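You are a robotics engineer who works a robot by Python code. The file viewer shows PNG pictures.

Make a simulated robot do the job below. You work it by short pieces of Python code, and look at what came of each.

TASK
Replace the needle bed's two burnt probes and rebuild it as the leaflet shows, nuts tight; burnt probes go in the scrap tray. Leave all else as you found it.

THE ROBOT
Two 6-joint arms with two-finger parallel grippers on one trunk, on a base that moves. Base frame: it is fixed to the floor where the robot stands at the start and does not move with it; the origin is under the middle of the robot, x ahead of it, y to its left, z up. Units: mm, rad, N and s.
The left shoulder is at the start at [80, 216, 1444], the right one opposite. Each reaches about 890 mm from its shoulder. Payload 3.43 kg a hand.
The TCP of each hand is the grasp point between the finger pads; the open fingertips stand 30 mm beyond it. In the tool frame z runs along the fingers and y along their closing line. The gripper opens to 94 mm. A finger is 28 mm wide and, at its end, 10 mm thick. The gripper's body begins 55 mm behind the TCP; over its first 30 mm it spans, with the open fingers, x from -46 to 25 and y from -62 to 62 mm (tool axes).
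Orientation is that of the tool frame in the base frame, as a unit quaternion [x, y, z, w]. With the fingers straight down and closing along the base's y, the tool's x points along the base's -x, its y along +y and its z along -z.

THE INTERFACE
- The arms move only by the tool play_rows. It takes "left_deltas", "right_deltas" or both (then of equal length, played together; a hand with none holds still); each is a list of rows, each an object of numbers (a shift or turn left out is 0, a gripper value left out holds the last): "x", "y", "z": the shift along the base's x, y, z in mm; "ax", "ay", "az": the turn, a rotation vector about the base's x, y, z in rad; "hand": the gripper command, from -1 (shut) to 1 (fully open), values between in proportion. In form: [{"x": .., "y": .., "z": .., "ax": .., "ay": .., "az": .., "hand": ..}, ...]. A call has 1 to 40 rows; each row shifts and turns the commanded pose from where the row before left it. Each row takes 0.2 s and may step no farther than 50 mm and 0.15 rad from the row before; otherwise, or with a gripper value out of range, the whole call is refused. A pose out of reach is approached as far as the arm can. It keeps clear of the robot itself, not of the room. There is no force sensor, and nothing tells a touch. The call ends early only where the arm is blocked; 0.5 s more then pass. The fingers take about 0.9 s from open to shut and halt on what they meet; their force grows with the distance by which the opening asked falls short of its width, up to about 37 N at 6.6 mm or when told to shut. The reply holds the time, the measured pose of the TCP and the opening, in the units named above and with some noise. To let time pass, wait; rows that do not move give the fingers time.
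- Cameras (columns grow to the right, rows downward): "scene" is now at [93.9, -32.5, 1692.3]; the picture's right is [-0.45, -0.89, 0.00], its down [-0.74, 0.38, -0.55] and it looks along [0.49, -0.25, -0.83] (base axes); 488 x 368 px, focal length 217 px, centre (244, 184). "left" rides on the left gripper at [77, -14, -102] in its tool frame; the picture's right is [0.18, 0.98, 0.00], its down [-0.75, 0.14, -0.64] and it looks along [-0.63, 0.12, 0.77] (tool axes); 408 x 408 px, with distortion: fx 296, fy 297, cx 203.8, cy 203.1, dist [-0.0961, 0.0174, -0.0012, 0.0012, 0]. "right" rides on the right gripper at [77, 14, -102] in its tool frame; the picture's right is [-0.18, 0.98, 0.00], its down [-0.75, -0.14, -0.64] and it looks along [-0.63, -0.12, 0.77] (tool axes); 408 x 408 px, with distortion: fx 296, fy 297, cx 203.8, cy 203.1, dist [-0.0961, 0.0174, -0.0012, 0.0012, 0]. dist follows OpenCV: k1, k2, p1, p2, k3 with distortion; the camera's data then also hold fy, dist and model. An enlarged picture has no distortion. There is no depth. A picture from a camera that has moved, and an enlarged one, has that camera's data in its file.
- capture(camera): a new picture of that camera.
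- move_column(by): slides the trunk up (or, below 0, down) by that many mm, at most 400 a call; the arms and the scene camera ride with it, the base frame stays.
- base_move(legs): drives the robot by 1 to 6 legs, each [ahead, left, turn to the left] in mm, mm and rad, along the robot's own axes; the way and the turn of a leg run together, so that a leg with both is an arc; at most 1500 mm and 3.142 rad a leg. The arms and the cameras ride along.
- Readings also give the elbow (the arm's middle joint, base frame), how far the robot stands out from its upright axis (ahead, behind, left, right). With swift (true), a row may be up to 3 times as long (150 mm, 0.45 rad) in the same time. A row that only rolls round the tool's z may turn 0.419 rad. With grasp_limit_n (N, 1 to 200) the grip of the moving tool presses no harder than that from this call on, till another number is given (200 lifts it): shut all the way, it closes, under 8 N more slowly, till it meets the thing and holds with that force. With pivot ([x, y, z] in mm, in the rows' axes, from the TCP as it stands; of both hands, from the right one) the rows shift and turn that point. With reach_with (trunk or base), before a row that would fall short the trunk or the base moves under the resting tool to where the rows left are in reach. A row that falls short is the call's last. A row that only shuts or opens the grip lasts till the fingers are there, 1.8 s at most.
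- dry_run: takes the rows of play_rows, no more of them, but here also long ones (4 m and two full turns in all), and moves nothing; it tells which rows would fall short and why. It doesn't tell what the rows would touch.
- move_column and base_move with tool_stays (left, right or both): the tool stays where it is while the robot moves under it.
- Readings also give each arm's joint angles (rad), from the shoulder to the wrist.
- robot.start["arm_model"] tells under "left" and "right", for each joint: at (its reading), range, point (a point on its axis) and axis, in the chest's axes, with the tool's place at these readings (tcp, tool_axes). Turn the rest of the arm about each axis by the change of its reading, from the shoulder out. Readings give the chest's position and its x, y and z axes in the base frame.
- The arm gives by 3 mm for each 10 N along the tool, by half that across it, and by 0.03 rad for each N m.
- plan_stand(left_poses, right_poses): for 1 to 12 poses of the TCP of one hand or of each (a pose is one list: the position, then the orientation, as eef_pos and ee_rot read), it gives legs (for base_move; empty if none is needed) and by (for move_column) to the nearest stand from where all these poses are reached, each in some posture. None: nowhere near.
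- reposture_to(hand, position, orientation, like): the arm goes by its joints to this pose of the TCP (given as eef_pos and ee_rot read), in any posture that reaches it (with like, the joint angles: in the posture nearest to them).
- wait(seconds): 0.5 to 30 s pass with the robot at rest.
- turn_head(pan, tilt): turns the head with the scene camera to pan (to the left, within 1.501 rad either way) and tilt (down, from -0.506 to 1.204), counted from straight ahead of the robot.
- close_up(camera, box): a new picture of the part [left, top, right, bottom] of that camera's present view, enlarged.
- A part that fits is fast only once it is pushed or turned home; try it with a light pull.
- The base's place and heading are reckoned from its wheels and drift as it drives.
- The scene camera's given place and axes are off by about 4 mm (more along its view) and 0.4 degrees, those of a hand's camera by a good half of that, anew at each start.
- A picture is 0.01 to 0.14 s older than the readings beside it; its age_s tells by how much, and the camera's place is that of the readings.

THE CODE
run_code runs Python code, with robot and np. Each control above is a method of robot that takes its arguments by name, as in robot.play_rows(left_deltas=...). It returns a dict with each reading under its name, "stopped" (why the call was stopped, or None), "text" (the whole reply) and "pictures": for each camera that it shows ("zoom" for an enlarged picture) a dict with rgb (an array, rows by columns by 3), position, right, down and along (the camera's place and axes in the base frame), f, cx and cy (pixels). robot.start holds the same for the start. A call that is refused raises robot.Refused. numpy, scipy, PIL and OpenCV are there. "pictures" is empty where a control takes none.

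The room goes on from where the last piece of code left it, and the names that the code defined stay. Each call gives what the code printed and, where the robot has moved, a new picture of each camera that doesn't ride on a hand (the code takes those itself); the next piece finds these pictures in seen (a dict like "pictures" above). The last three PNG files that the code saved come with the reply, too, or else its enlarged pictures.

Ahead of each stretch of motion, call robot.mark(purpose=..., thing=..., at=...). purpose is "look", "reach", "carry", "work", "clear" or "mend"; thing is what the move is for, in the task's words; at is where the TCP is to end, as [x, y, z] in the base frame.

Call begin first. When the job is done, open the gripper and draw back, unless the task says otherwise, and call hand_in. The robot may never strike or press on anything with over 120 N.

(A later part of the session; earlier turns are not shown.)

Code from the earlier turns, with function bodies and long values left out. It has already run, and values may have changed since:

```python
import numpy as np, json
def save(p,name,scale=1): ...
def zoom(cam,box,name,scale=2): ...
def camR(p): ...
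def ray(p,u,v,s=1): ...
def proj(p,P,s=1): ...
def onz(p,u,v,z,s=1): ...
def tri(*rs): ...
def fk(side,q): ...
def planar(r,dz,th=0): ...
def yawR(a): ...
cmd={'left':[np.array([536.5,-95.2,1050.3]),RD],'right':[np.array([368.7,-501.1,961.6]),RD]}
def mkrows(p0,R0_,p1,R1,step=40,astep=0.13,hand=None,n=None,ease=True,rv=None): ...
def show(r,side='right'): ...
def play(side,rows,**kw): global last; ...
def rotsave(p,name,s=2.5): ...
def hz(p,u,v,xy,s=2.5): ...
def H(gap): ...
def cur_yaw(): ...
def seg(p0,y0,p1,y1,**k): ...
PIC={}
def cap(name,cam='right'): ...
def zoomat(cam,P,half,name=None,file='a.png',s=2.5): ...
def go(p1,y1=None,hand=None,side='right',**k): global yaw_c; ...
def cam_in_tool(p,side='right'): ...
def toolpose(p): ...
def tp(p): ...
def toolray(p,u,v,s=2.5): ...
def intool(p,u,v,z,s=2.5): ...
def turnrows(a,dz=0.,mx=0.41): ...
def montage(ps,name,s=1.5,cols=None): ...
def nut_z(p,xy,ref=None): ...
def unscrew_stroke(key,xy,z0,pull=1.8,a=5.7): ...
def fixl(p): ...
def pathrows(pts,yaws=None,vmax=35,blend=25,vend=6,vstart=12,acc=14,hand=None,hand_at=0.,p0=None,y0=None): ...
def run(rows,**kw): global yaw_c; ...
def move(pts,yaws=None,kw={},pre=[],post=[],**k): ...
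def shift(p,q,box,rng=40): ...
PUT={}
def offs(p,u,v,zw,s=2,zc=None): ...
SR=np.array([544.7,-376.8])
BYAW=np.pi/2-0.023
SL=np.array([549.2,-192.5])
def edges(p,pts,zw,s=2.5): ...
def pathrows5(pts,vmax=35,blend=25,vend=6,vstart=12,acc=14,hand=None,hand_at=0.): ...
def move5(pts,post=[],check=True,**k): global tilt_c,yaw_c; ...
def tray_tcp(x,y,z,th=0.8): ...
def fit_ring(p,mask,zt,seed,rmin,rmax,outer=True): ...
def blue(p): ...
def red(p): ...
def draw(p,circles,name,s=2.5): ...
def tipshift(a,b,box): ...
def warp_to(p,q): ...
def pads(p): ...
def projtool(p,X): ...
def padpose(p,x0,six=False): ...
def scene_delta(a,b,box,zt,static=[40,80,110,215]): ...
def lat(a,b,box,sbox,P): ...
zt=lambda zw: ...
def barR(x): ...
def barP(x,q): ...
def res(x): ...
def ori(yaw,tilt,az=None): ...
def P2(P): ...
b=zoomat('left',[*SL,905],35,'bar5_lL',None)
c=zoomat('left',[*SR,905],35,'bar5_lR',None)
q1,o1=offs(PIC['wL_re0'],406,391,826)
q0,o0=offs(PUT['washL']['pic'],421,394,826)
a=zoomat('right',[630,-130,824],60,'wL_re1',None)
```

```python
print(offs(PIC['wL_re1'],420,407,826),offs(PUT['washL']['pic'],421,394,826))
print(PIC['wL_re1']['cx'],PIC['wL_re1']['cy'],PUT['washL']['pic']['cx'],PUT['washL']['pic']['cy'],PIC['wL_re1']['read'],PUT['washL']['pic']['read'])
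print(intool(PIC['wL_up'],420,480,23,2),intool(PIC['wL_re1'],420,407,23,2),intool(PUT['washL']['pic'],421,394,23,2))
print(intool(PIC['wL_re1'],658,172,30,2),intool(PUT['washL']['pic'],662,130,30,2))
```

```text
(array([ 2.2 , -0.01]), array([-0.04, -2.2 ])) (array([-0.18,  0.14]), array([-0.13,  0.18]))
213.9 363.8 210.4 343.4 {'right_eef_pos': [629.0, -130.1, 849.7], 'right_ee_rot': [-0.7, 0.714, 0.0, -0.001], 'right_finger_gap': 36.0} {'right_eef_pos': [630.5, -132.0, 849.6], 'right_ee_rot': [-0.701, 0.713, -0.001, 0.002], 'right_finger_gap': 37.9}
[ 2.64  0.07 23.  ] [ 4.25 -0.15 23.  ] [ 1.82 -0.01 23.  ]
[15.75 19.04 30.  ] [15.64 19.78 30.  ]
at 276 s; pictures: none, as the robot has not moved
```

```python
r=run([{'y':-2.0},{'hand':-1}])
a0=zoomat('right',[630,-130,824],60,'wL_re2',None)
robot.mark(purpose='carry',thing='left washer',at=[549.3,-192.4,945])
if r['right_finger_gap']>18:
    r=move([[627,-134,955],[575,-172,982],[549.3,-192.4,975]],yaws=[1.55]*3,vstart=8,vend=4,vmax=35,blend=[30,15],post=[{}])
a=zoomat('right',[*SL,940],61,'wL_re3',None)
b=zoomat('left',[*SL,938],42,'wL_re3l',None)
montage([a,b,PIC['wL_up'],PIC['wL_l2']],'a.png',2,2)
```

```text
t 276.9 stopped None right pos [ 630.2 -132.3  849.9] rot [-0.7, 0.714, 0.0, 0.0] gap 20.5 q [-0.218, 0.07, 0.0, 1.473, 0.0, -1.545, -1.33] chest [ 180.2   -0.2 1460.5]
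   err [ 0.9  0.3 -1.5] [-0.0, 0.0, 0.001]
t 279.2 stopped None right pos [ 549.2 -191.7  974.5] rot [-0.7, 0.714, 0.0, -0.001] gap 20.5 q [-0.079, -0.154, 0.0, 2.103, -0.002, -1.95, -1.47] chest [ 180.4   -0.2 1460.5]
   err [-0.1  0.7 -0.5] [-0.0014, 0.0014, 0.001]
at 279 s; pictures: scene, a.png
```

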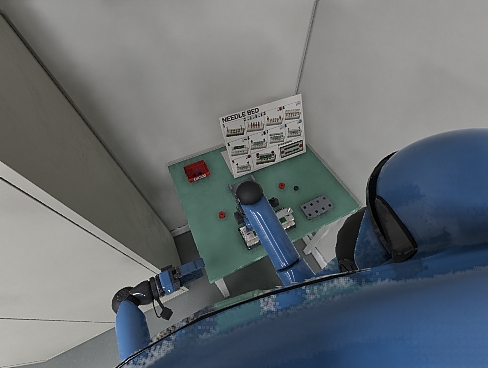

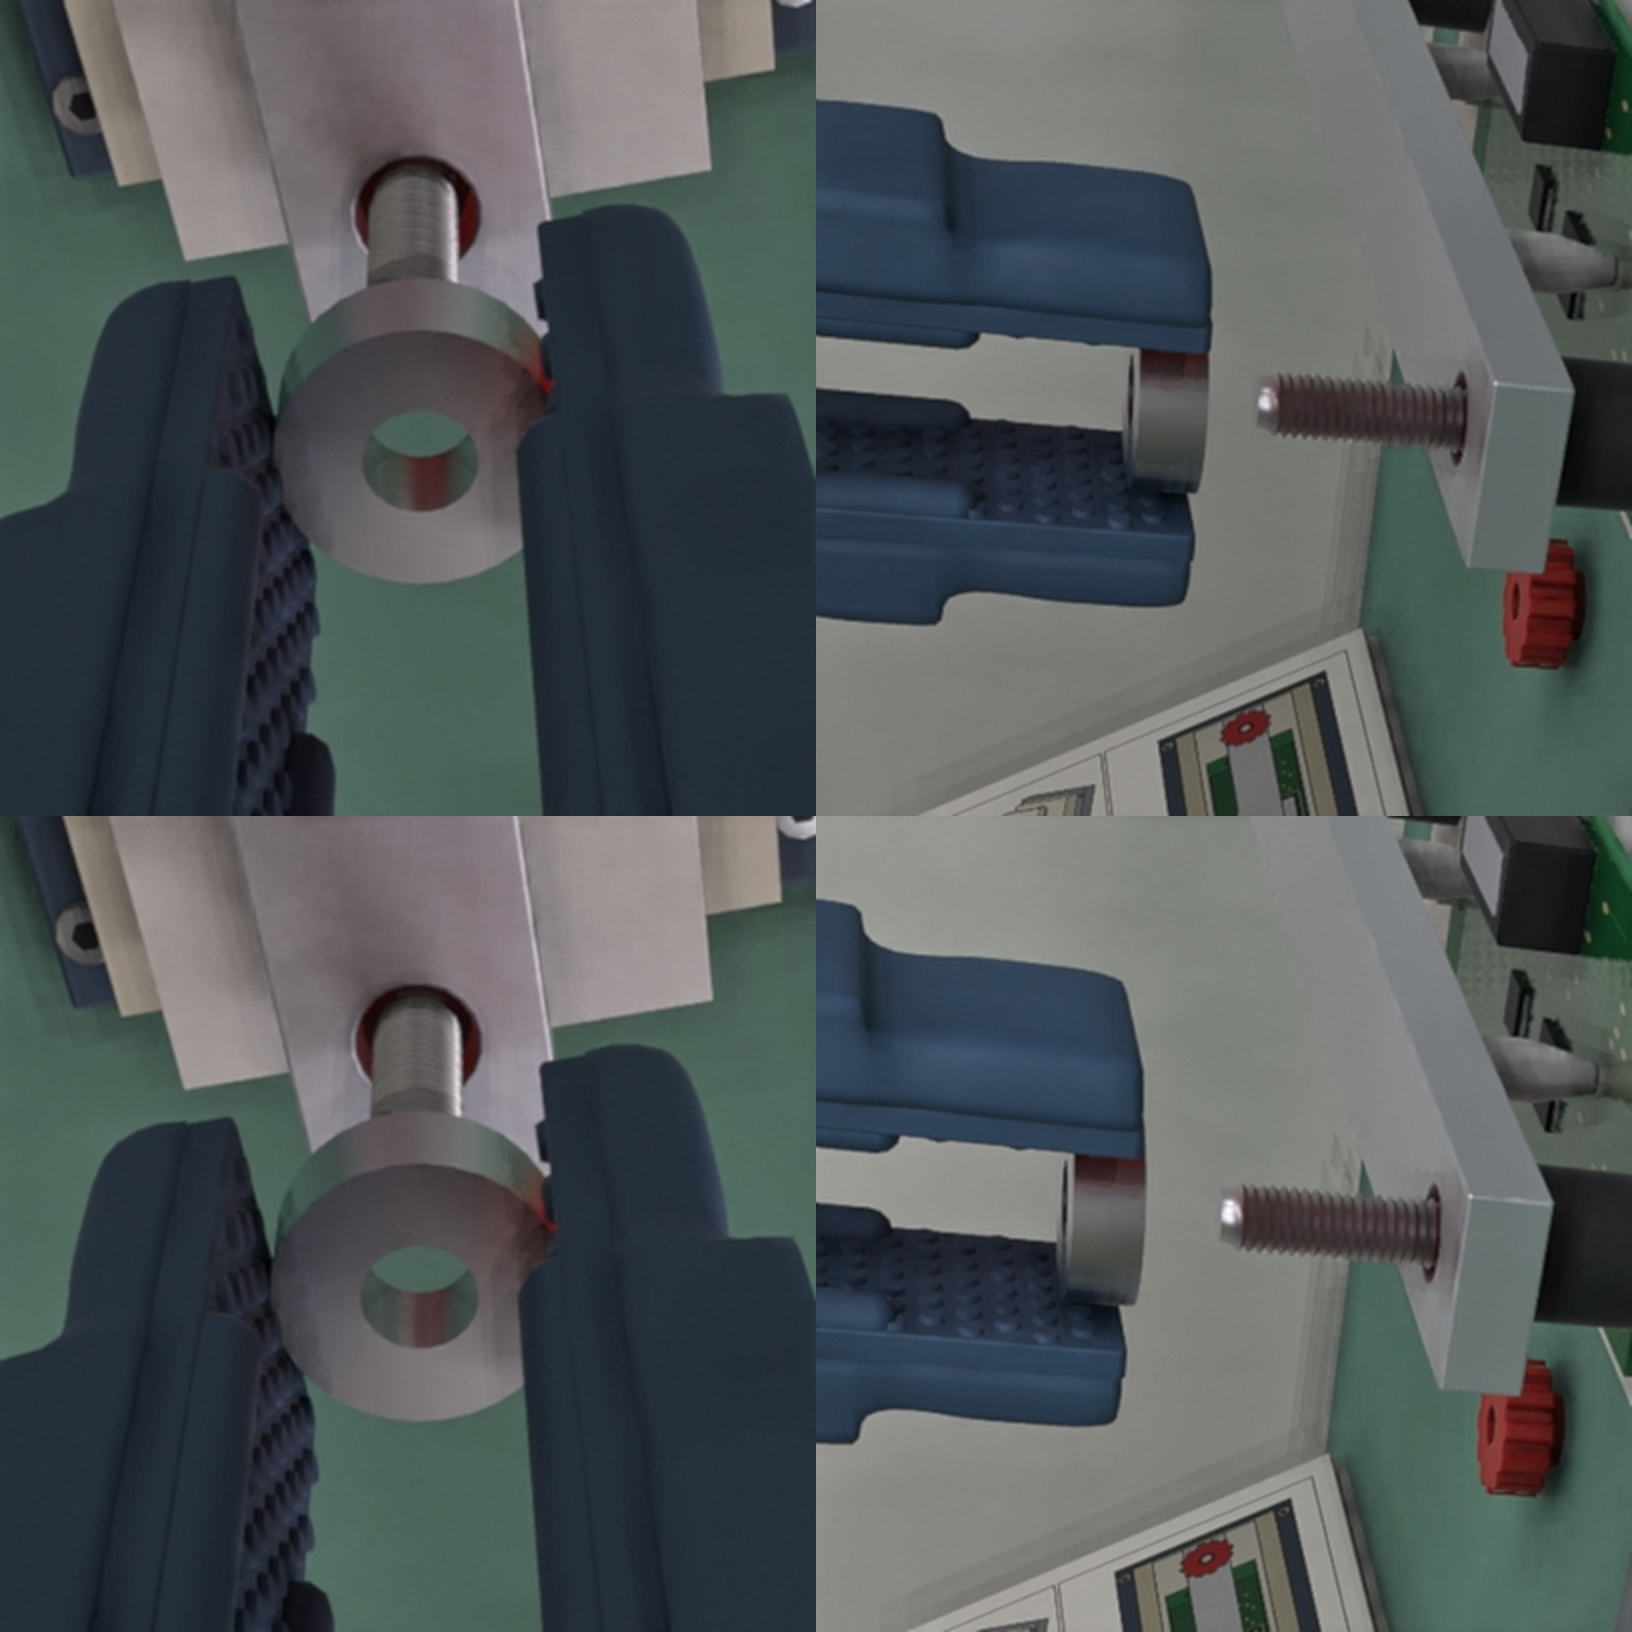

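```python
montage([PIC['wL_re3']],'a.png',3.5,1)
b=zoomat('left',[*SL,940],18,'wL_re4l',None)
montage([b],'b.png',3,1)
```

```text
at 279 s; pictures: a.png, b.png
```

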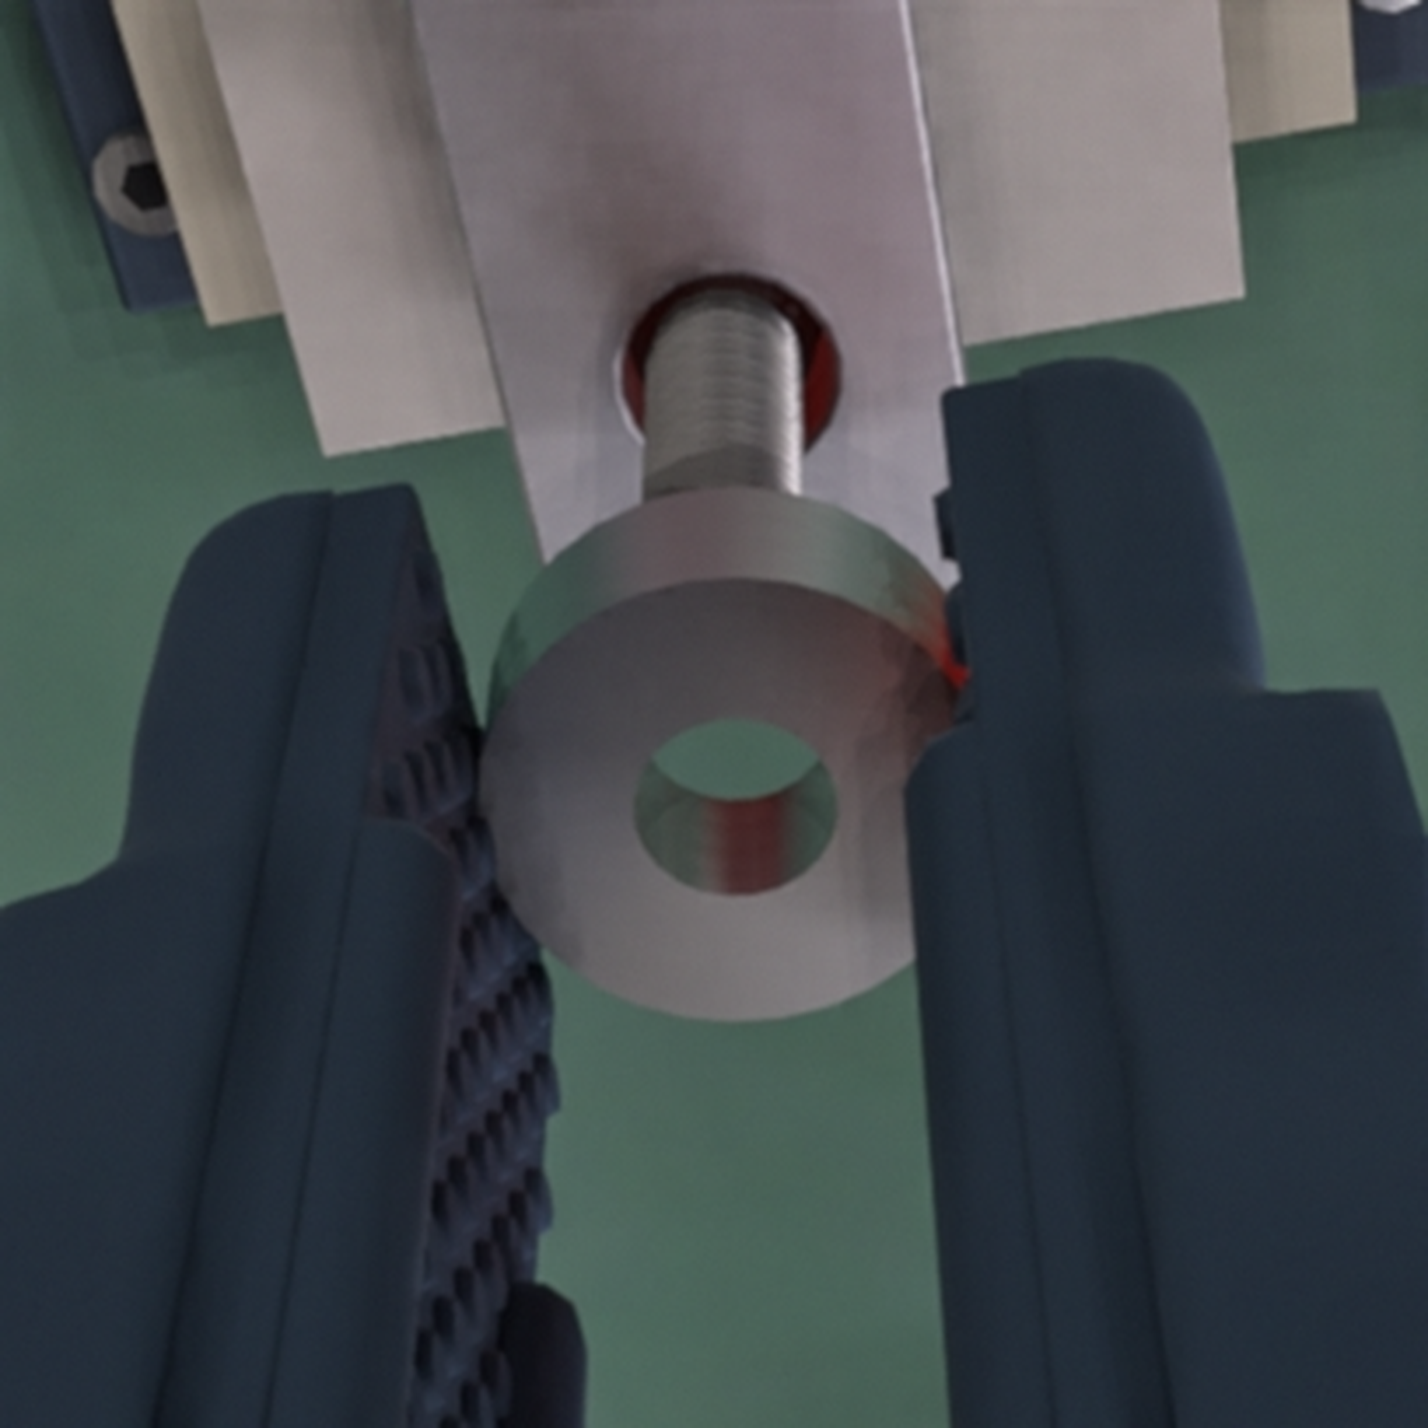

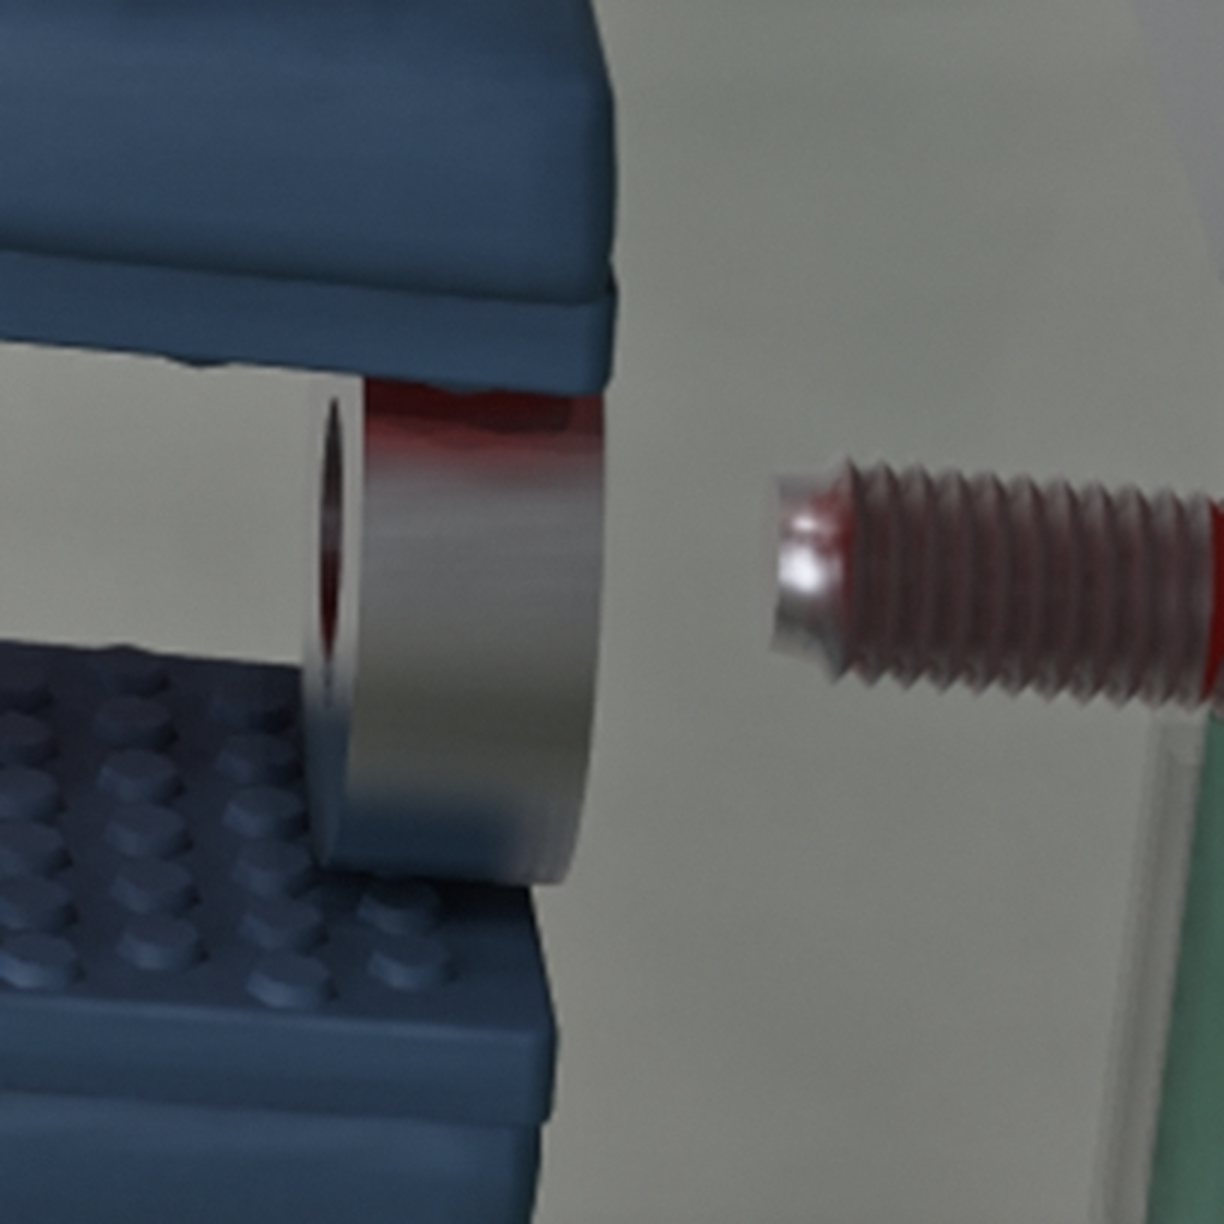

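```python
p=PIC['wL_re3']
def circ(p,pts,z,s):
    Q=np.array([intool(p,u,v,z,s)[:2] for u,v in pts]); c=Q.mean(0)
    from scipy.optimize import least_squares
    r=least_squares(lambda x:np.linalg.norm(Q-x[:2],axis=1)-x[2],[*c,4]); return r.x
for zt in (22,23,24):
    print(zt,'bore',circ(p,[(736,718),(634,806),(837,806),(737,895)],zt,3.5),'outer',circ(p,[(736,579),(480,790),(737,1021),(540,935),(915,958)],zt,3.5),
      'barhole',circ(p,[(730,273),(618,370),(842,375),(643,440),(803,450)],zt+39.8,3.5))
p=PIC['wL_up']
print('ref',circ(p,[(420,430),(360,481),(479,481),(420,532)],23,2),circ(p,[(418,169),(354,225),(482,227),(371,262),(462,268)],23+42.8,2))
b=PIC['wL_re4l']; print(b['position'],b['down'],b['right'],b['along'])
```

```text
22 bore [2.42 0.03 4.31] outer [ 2.33  0.11 10.79] barhole [ 3.59 -0.09  5.62]
23 bore [ 1.82 -0.08  4.34] outer [ 1.73  0.   10.88] barhole [ 3.14 -0.18  5.65]
24 bore [ 1.22 -0.2   4.38] outer [ 1.13 -0.11 10.97] barhole [ 2.69 -0.27  5.69]
ref [ 2.48 -0.    4.33] [ 2.89 -0.04  5.57]
[410.2 138.6 983.2] [0.75 0.66 0.  ] [-0.18  0.21 -0.96] [ 0.64 -0.72 -0.28]
at 279 s; pictures: none, as the robot has not moved
```

```python
r=move([[549.7,-193.7,972.5],[549.7,-193.7,961]],yaws=[1.55]*2,vstart=2,vend=3,vmax=4,blend=1,post=[{}])
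a=zoomat('right',[*SL,935],61,'wL_re5',None)
b=zoomat('left',[*SL,930],25,'wL_re5l',None)
montage([a,b],'a.png',2,2)
```

```text
t 280.4 stopped None right pos [ 551.2 -194.2  960.2] rot [-0.7, 0.714, 0.0, 0.0] gap 20.5 q [-0.072, -0.162, 0.0, 2.063, 0.0, -1.901, -1.477] chest [ 180.2   -0.3 1460.5]
   err [ 1.5 -0.5 -0.8] [-0.0, 0.0, 0.001]
at 280 s; pictures: scene, a.png
```

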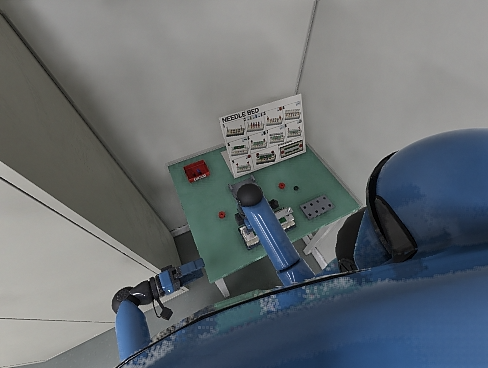

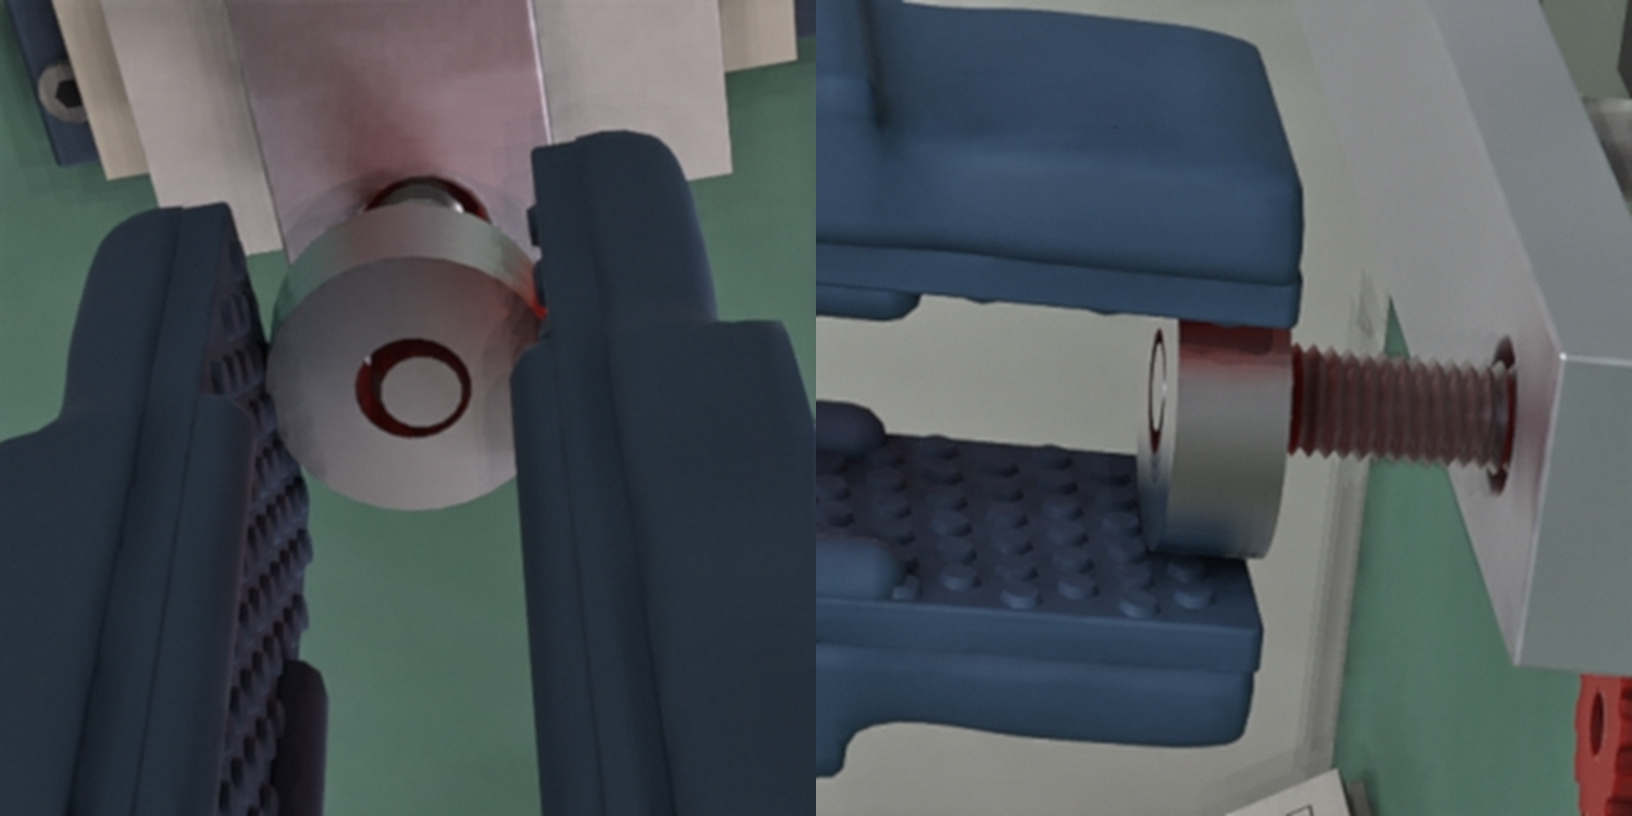

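```python
r=move([[549.1,-193.5,957],[549.1,-193.5,944.2]],yaws=[1.55]*2,vstart=3,vend=2,vmax=5,blend=1,post=[{}])
b0=zoomat('left',[*SL,920],25,'wL_re6l',None)
robot.mark(purpose='clear',thing='left washer',at=[549,-194,980])
r=run([{'hand':H(36)}])
b=zoomat('left',[*SL,920],25,'wL_re7l',None)
montage([b0,b],'a.png',2,2)
print(robot.dry_run(right_deltas=pathrows([[549.1,-193.5,982],[625,-330,982],[660,-512,950],[660,-512,878]],[1.55,0.8,-1.0,-1.0],vstart=8,vend=6,vmax=38,blend=[18,50,25]))['text'])
```

```text
t 281.5 stopped None right pos [ 550.4 -192.8  943.7] rot [-0.7, 0.714, 0.001, -0.001] gap 20.5 q [-0.073, -0.173, 0.0, 2.019, 0.0, -1.848, -1.475] chest [ 180.2   -0.3 1460.5]
   err [ 1.3  0.7 -0.5] [0.0, 0.0028, 0.001]
t 282.3 stopped None right pos [ 550.5 -192.8  943.5] rot [-0.7, 0.714, 0.001, -0.001] gap 35.8 q [-0.073, -0.173, 0.0, 2.019, 0.0, -1.847, -1.475] chest [ 180.2   -0.3 1460.5]
   err [ 1.4  0.7 -0.7] [0.0, 0.0028, 0.001]
every row is in reach
at 282 s; pictures: scene, a.png
```

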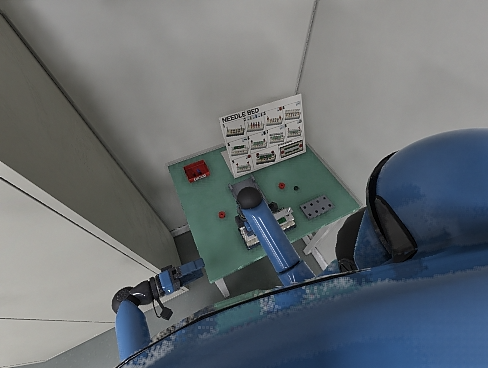

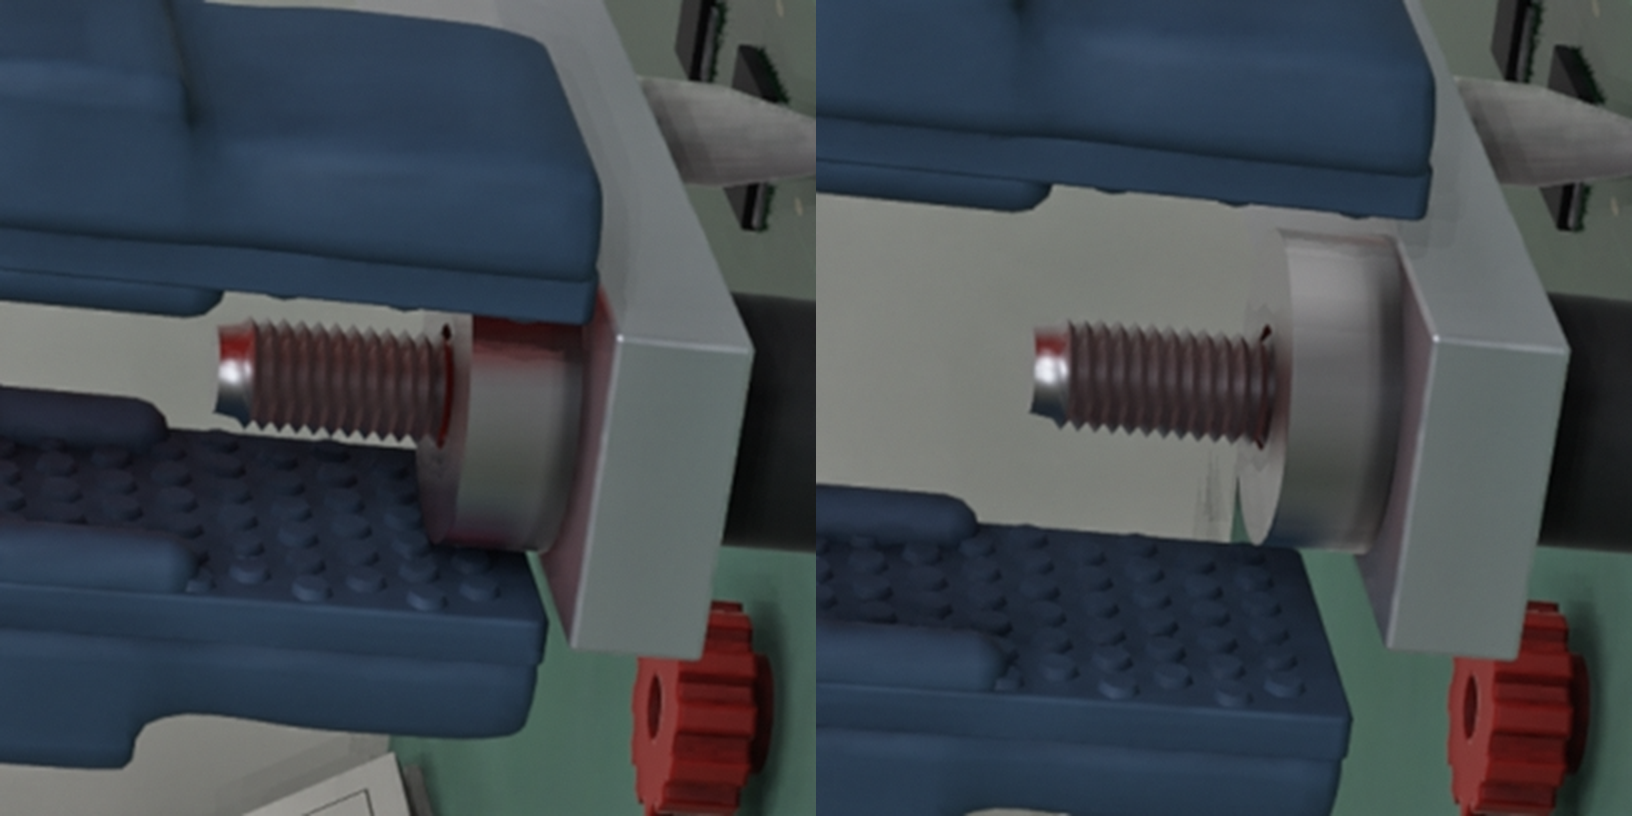

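```python
s=seen['scene']
for px in [(299,206),(324,195),(334,207),(309,219)]: print(np.round(onz(s,*px,830,1),0) if onz.__code__.co_argcount>4 else np.round(onz(s,*px,830),0))
rows=pathrows([[549.1,-193.5,983],[640,-440,975],[660,-512,930],[660,-512,876]],[1.55]*4,vstart=8,vend=6,vmax=42,blend=[16,50,20])
t=robot.dry_run(right_deltas=rows)['text']; print(t)
if 'every row' in t:
    robot.mark(purpose='reach',thing='right washer',at=[660,-512,851.3])
    r=run(rows+[{}])
    a=zoomat('right',[660,-512,824],60,'wR_re0',None)
    b=cap('tmp')
    montage([a,b],'a.png',2,2)
```

```text
[ 575. -464.  830.]
[ 570. -602.  830.]
[ 499. -603.  830.]
[ 502. -466.  830.]
every row is in reach
t 285.6 stopped None right pos [ 660.  -511.9  875.6] rot [-0.7, 0.714, 0.001, -0.001] gap 35.8 q [0.641, 0.429, 0.0, 1.047, -0.002, -1.478, -2.187] chest [ 180.4   -0.4 1460.5]
   err [ 0.   0.1 -0.4] [0.0, 0.0028, 0.001]
at 286 s; pictures: scene, a.png
```

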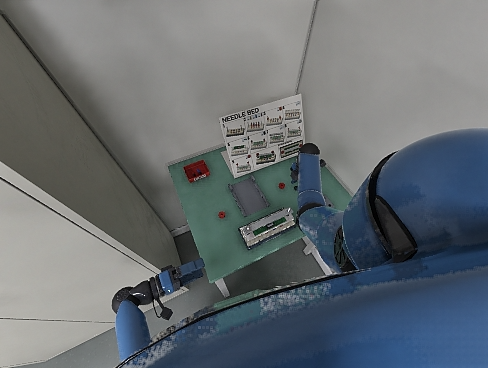

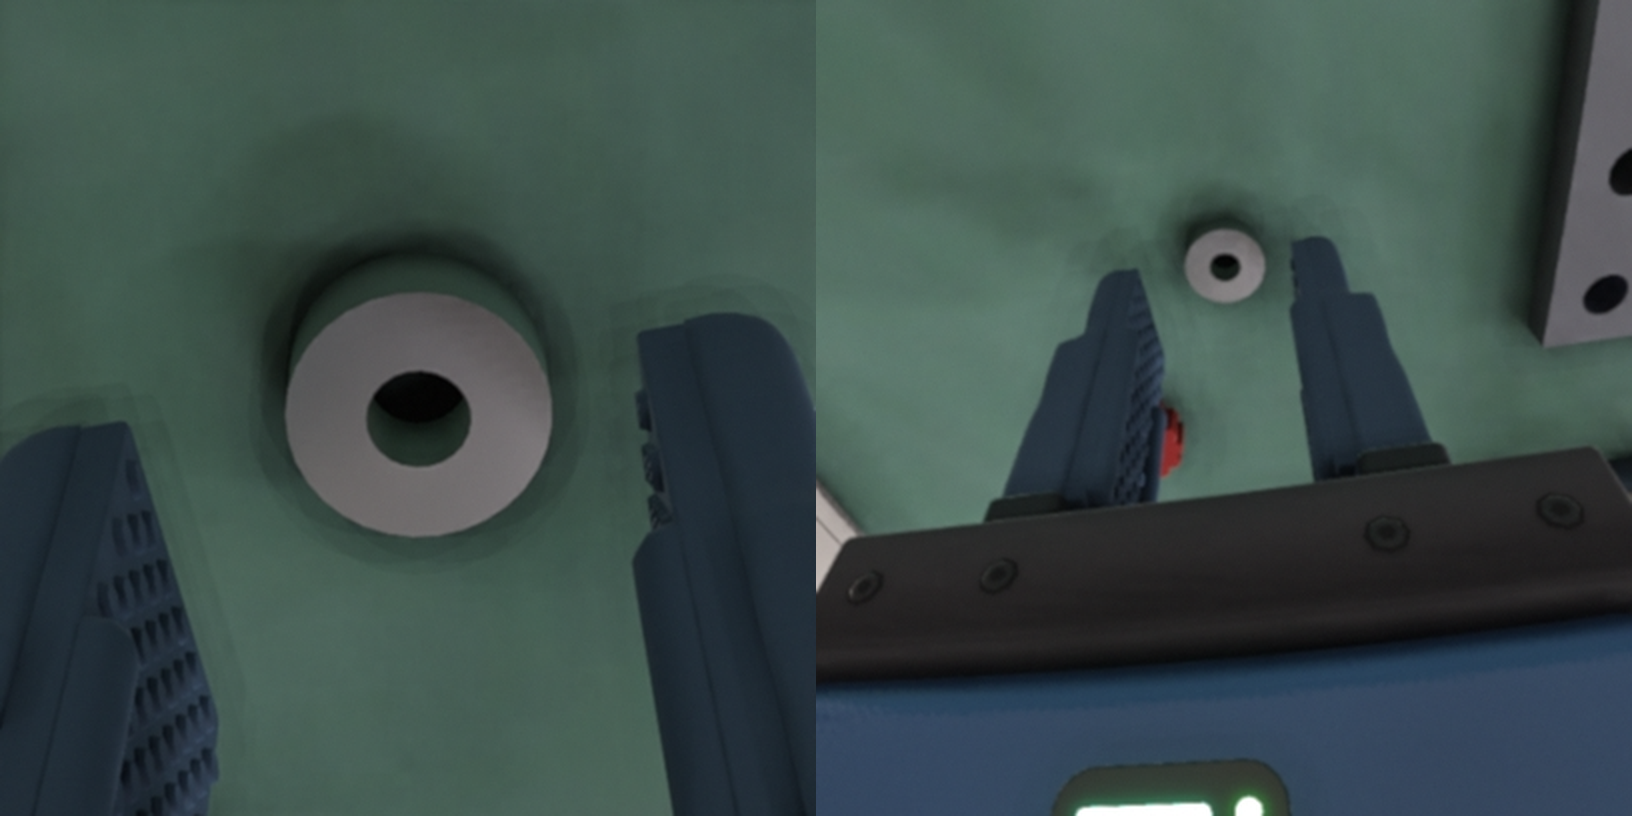

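```python
q,o=offs(PIC['wR_re0'],419,418,826); print(q,o)
tx=np.array([660,-512])+o
r=move([[*tx,851.4]],yaws=[1.55],vstart=8,vend=3,vmax=12,post=[{},{'hand':-1}])
a0=zoomat('right',[*tx,824],60,'wR_re1',None)
if 18<r['right_finger_gap']<23:
    robot.mark(purpose='carry',thing='right washer',at=[545,-376.8,944])
    r=move([[tx[0]-3,tx[1]+3,955],[572,-408,982],[545.2,-376.8,973.5]],yaws=[1.55]*3,vstart=8,vend=4,vmax=35,blend=[30,15],post=[{}])
a=zoomat('right',[*SR,940],61,'wR_re2',None)
b=zoomat('left',[*SR,938],14,'wR_re2l',None)
montage([a],'a.png',3.5,1); montage([b],'b.png',3,1)
```

```text
[1.24 0.81] [-0.83 -1.22]
t 287.4 stopped None right pos [ 659.5 -513.6  849.9] rot [-0.7, 0.714, 0.001, -0.001] gap 20.2 q [0.644, 0.457, 0.0, 0.927, -0.002, -1.384, -2.192] chest [ 180.3   -0.4 1460.5]
   err [ 0.33 -0.38 -1.5 ] [0.0, 0.0028, 0.001]
t 290.0 stopped None right pos [ 545.  -376.9  973. ] rot [-0.7, 0.714, 0.0, -0.001] gap 20.2 q [0.518, -0.052, 0.0, 1.995, -0.002, -1.944, -2.066] chest [ 180.1   -0.2 1460.5]
   err [-0.2 -0.1 -0.5] [-0.0014, 0.0014, 0.001]
at 290 s; pictures: scene, a.png, b.png
```

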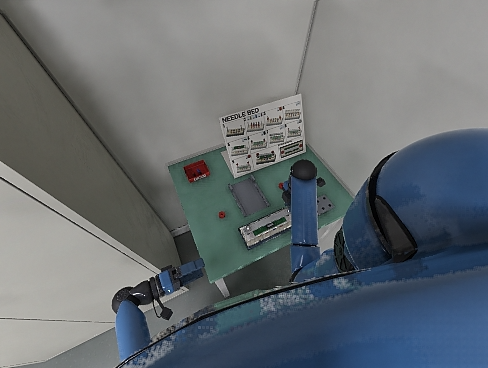

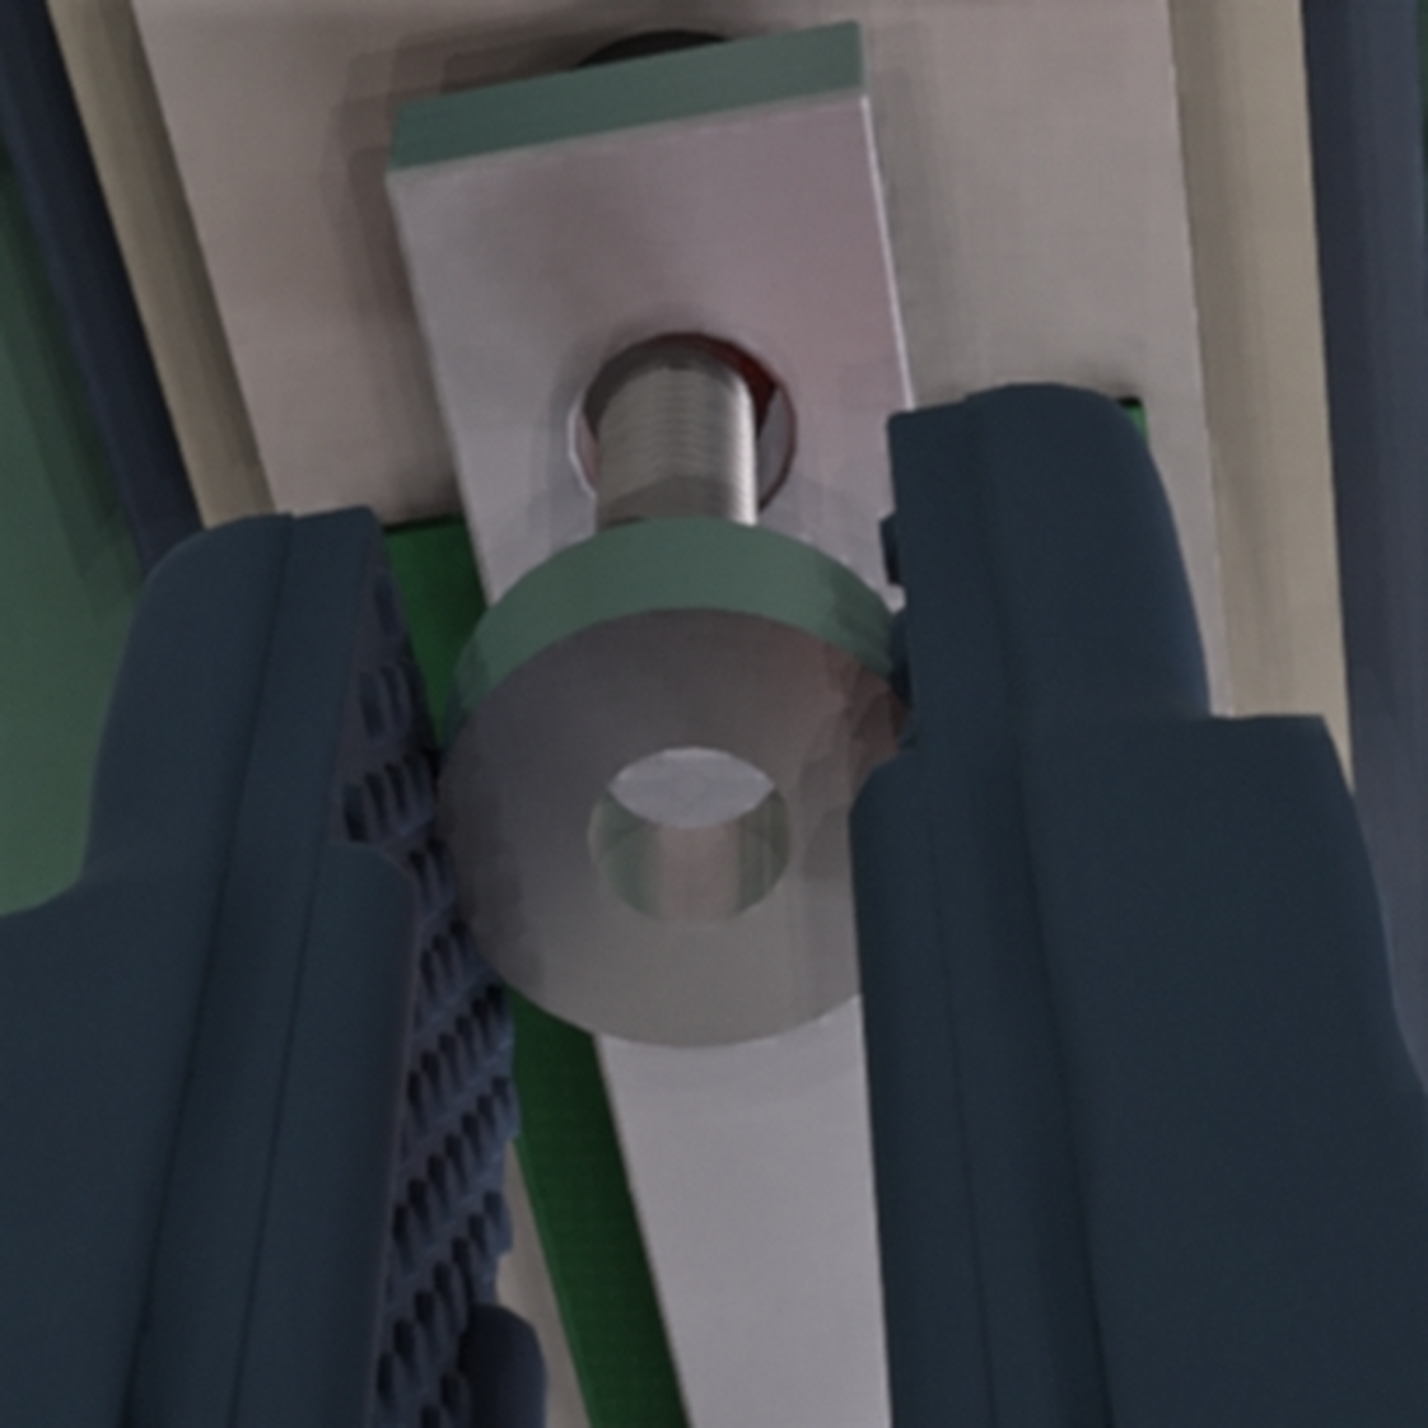

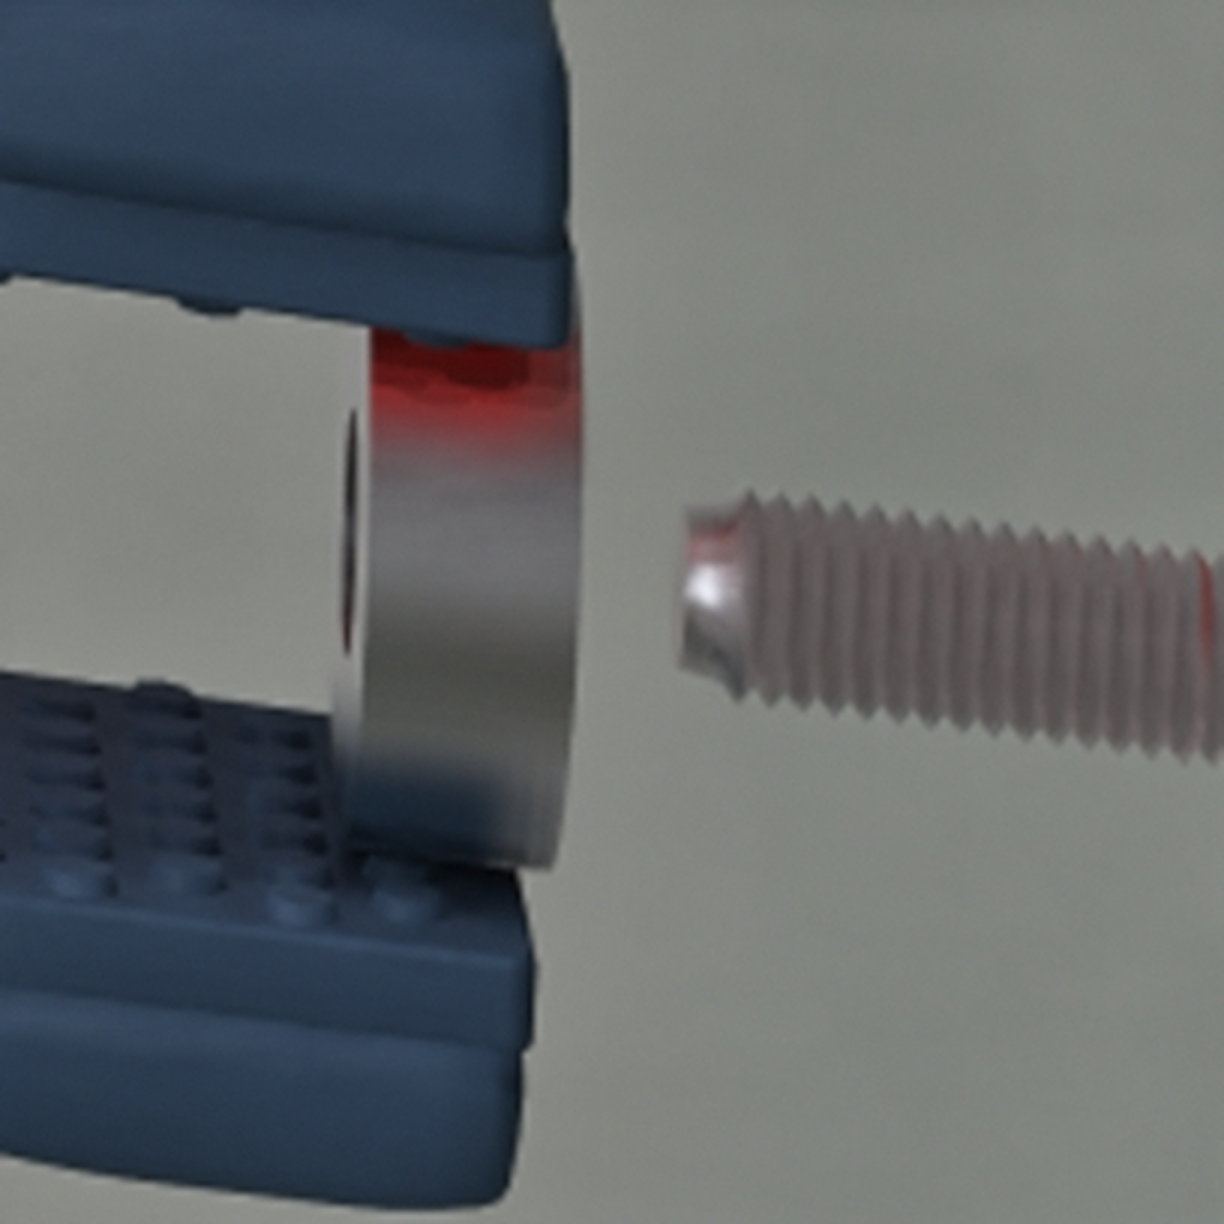

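```python
p=PIC['wR_re2']; zt=24
w=circ(p,[(692,746),(587,835),(791,835),(689,925)],zt,3.5); h=circ(p,[(685,333),(572,435),(797,435),(596,500),(758,512)],zt+38,3.5)
print(w,h,h[:2]-w[:2])
d=cmd['right'][1].as_matrix()@np.r_[h[:2]-w[:2],0]; print(d)
tx=np.array([545.2,-376.8])+0.5*(d[:2]+np.array([0.57,-0.21]))
r=move([[*tx,971.5],[*tx,960]],yaws=[1.55]*2,vstart=2,vend=3,vmax=4,blend=1,post=[{}])
a=zoomat('right',[*SR,935],61,'wR_re5',None)
b=zoomat('left',[*SR,930],18,'wR_re5l',None)
montage([a,b],'a.png',2,2)
```

```text
[ 0.94 -0.22  4.42] [ 1.48 -0.39  5.72] [ 0.54 -0.17]
[ 0.16 -0.54 -0.  ]
t 291.0 stopped None right pos [ 546.2 -379.   959.2] rot [-0.7, 0.714, 0.001, -0.001] gap 20.2 q [0.52, -0.058, 0.0, 1.958, -0.002, -1.901, -2.066] chest [ 180.3   -0.3 1460.5]
   err [ 0.63 -1.82 -0.8 ] [0.0, 0.0028, 0.001]
at 291 s; pictures: scene, a.png
```

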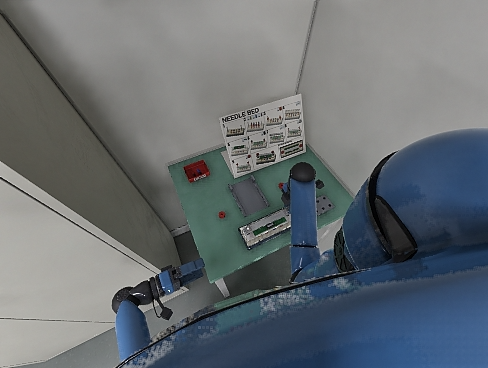

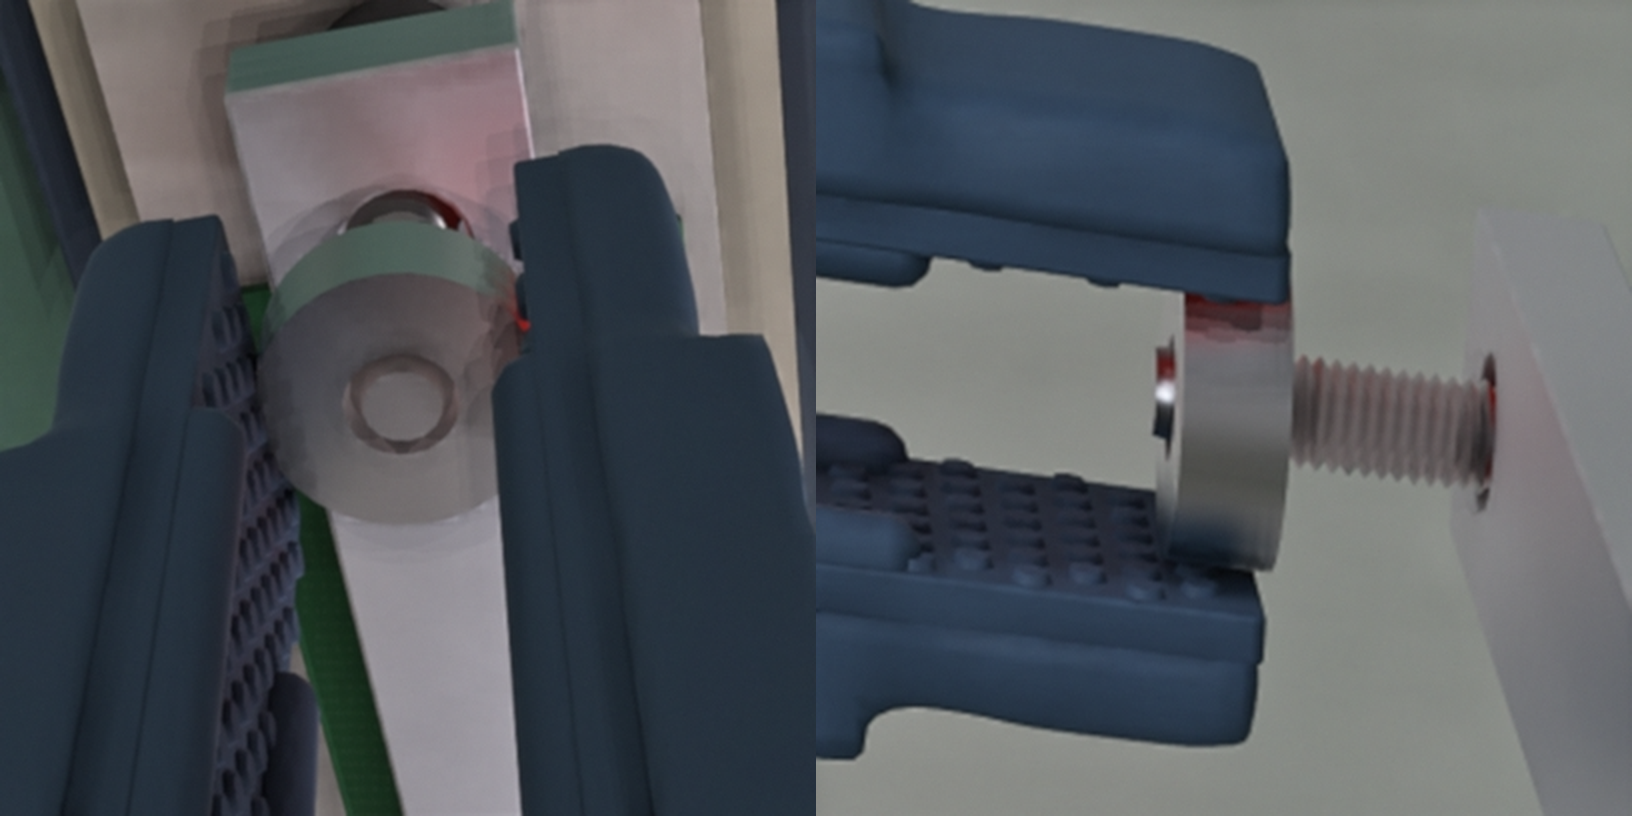

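```python
r=move([[*tx,943.9]],yaws=[1.55],vstart=3,vend=2,vmax=5,post=[{}])
robot.mark(purpose='clear',thing='right washer',at=[545.5,-377,982])
r=run([{'hand':H(44)}])
b=zoomat('left',[*SR,920],18,'wR_re7l',None)
YN=1.4+2*2*np.pi/14
rows=pathrows([[*tx,982],[690,-450,955],[700,-455,884]],[1.55,YN,YN],vstart=8,vend=6,vmax=38,blend=[14,30])
t=robot.dry_run(right_deltas=rows)['text']; print(t)
if 'every row' in t:
    robot.mark(purpose='reach',thing='right nut',at=[700,-455,852.3])
    r=run(rows+[{}])
    a=zoomat('right',[700,-455,830],70,'nR_re0',None)
    c=zoomat('left',[*SR,920],18,'wR_re8l',None)
    montage([a,PUT['nutR']['pic'],b,c],'a.png',2,2)
```

```text
t 292.2 stopped None right pos [ 545.8 -378.2  942. ] rot [-0.7, 0.714, 0.001, -0.001] gap 20.2 q [0.52, -0.068, 0.0, 1.916, -0.002, -1.85, -2.068] chest [ 180.2   -0.3 1460.5]
   err [ 0.23 -1.02 -1.9 ] [0.0, 0.0028, 0.001]
t 292.9 stopped None right pos [ 546.  -378.2  941.6] rot [-0.7, 0.714, 0.001, -0.001] gap 44.2 q [0.52, -0.068, 0.0, 1.916, -0.002, -1.85, -2.066] chest [ 180.3   -0.4 1460.5]
   err [ 0.43 -1.02 -2.3 ] [0.0, 0.0028, 0.001]
every row is in reach
t 295.7 stopped None right pos [ 699.8 -454.8  882.7] rot [0.913, -0.408, -0.001, 0.002] gap 44.2 q [0.501, 0.436, 0.0, 1.061, -0.002, -1.501, -2.798] chest [ 180.2   -0.3 1460.5]
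   err [-0.2  0.2 -1.3] [-0.0028, 0.0035, 0.0035]
at 296 s; pictures: scene, a.png
```

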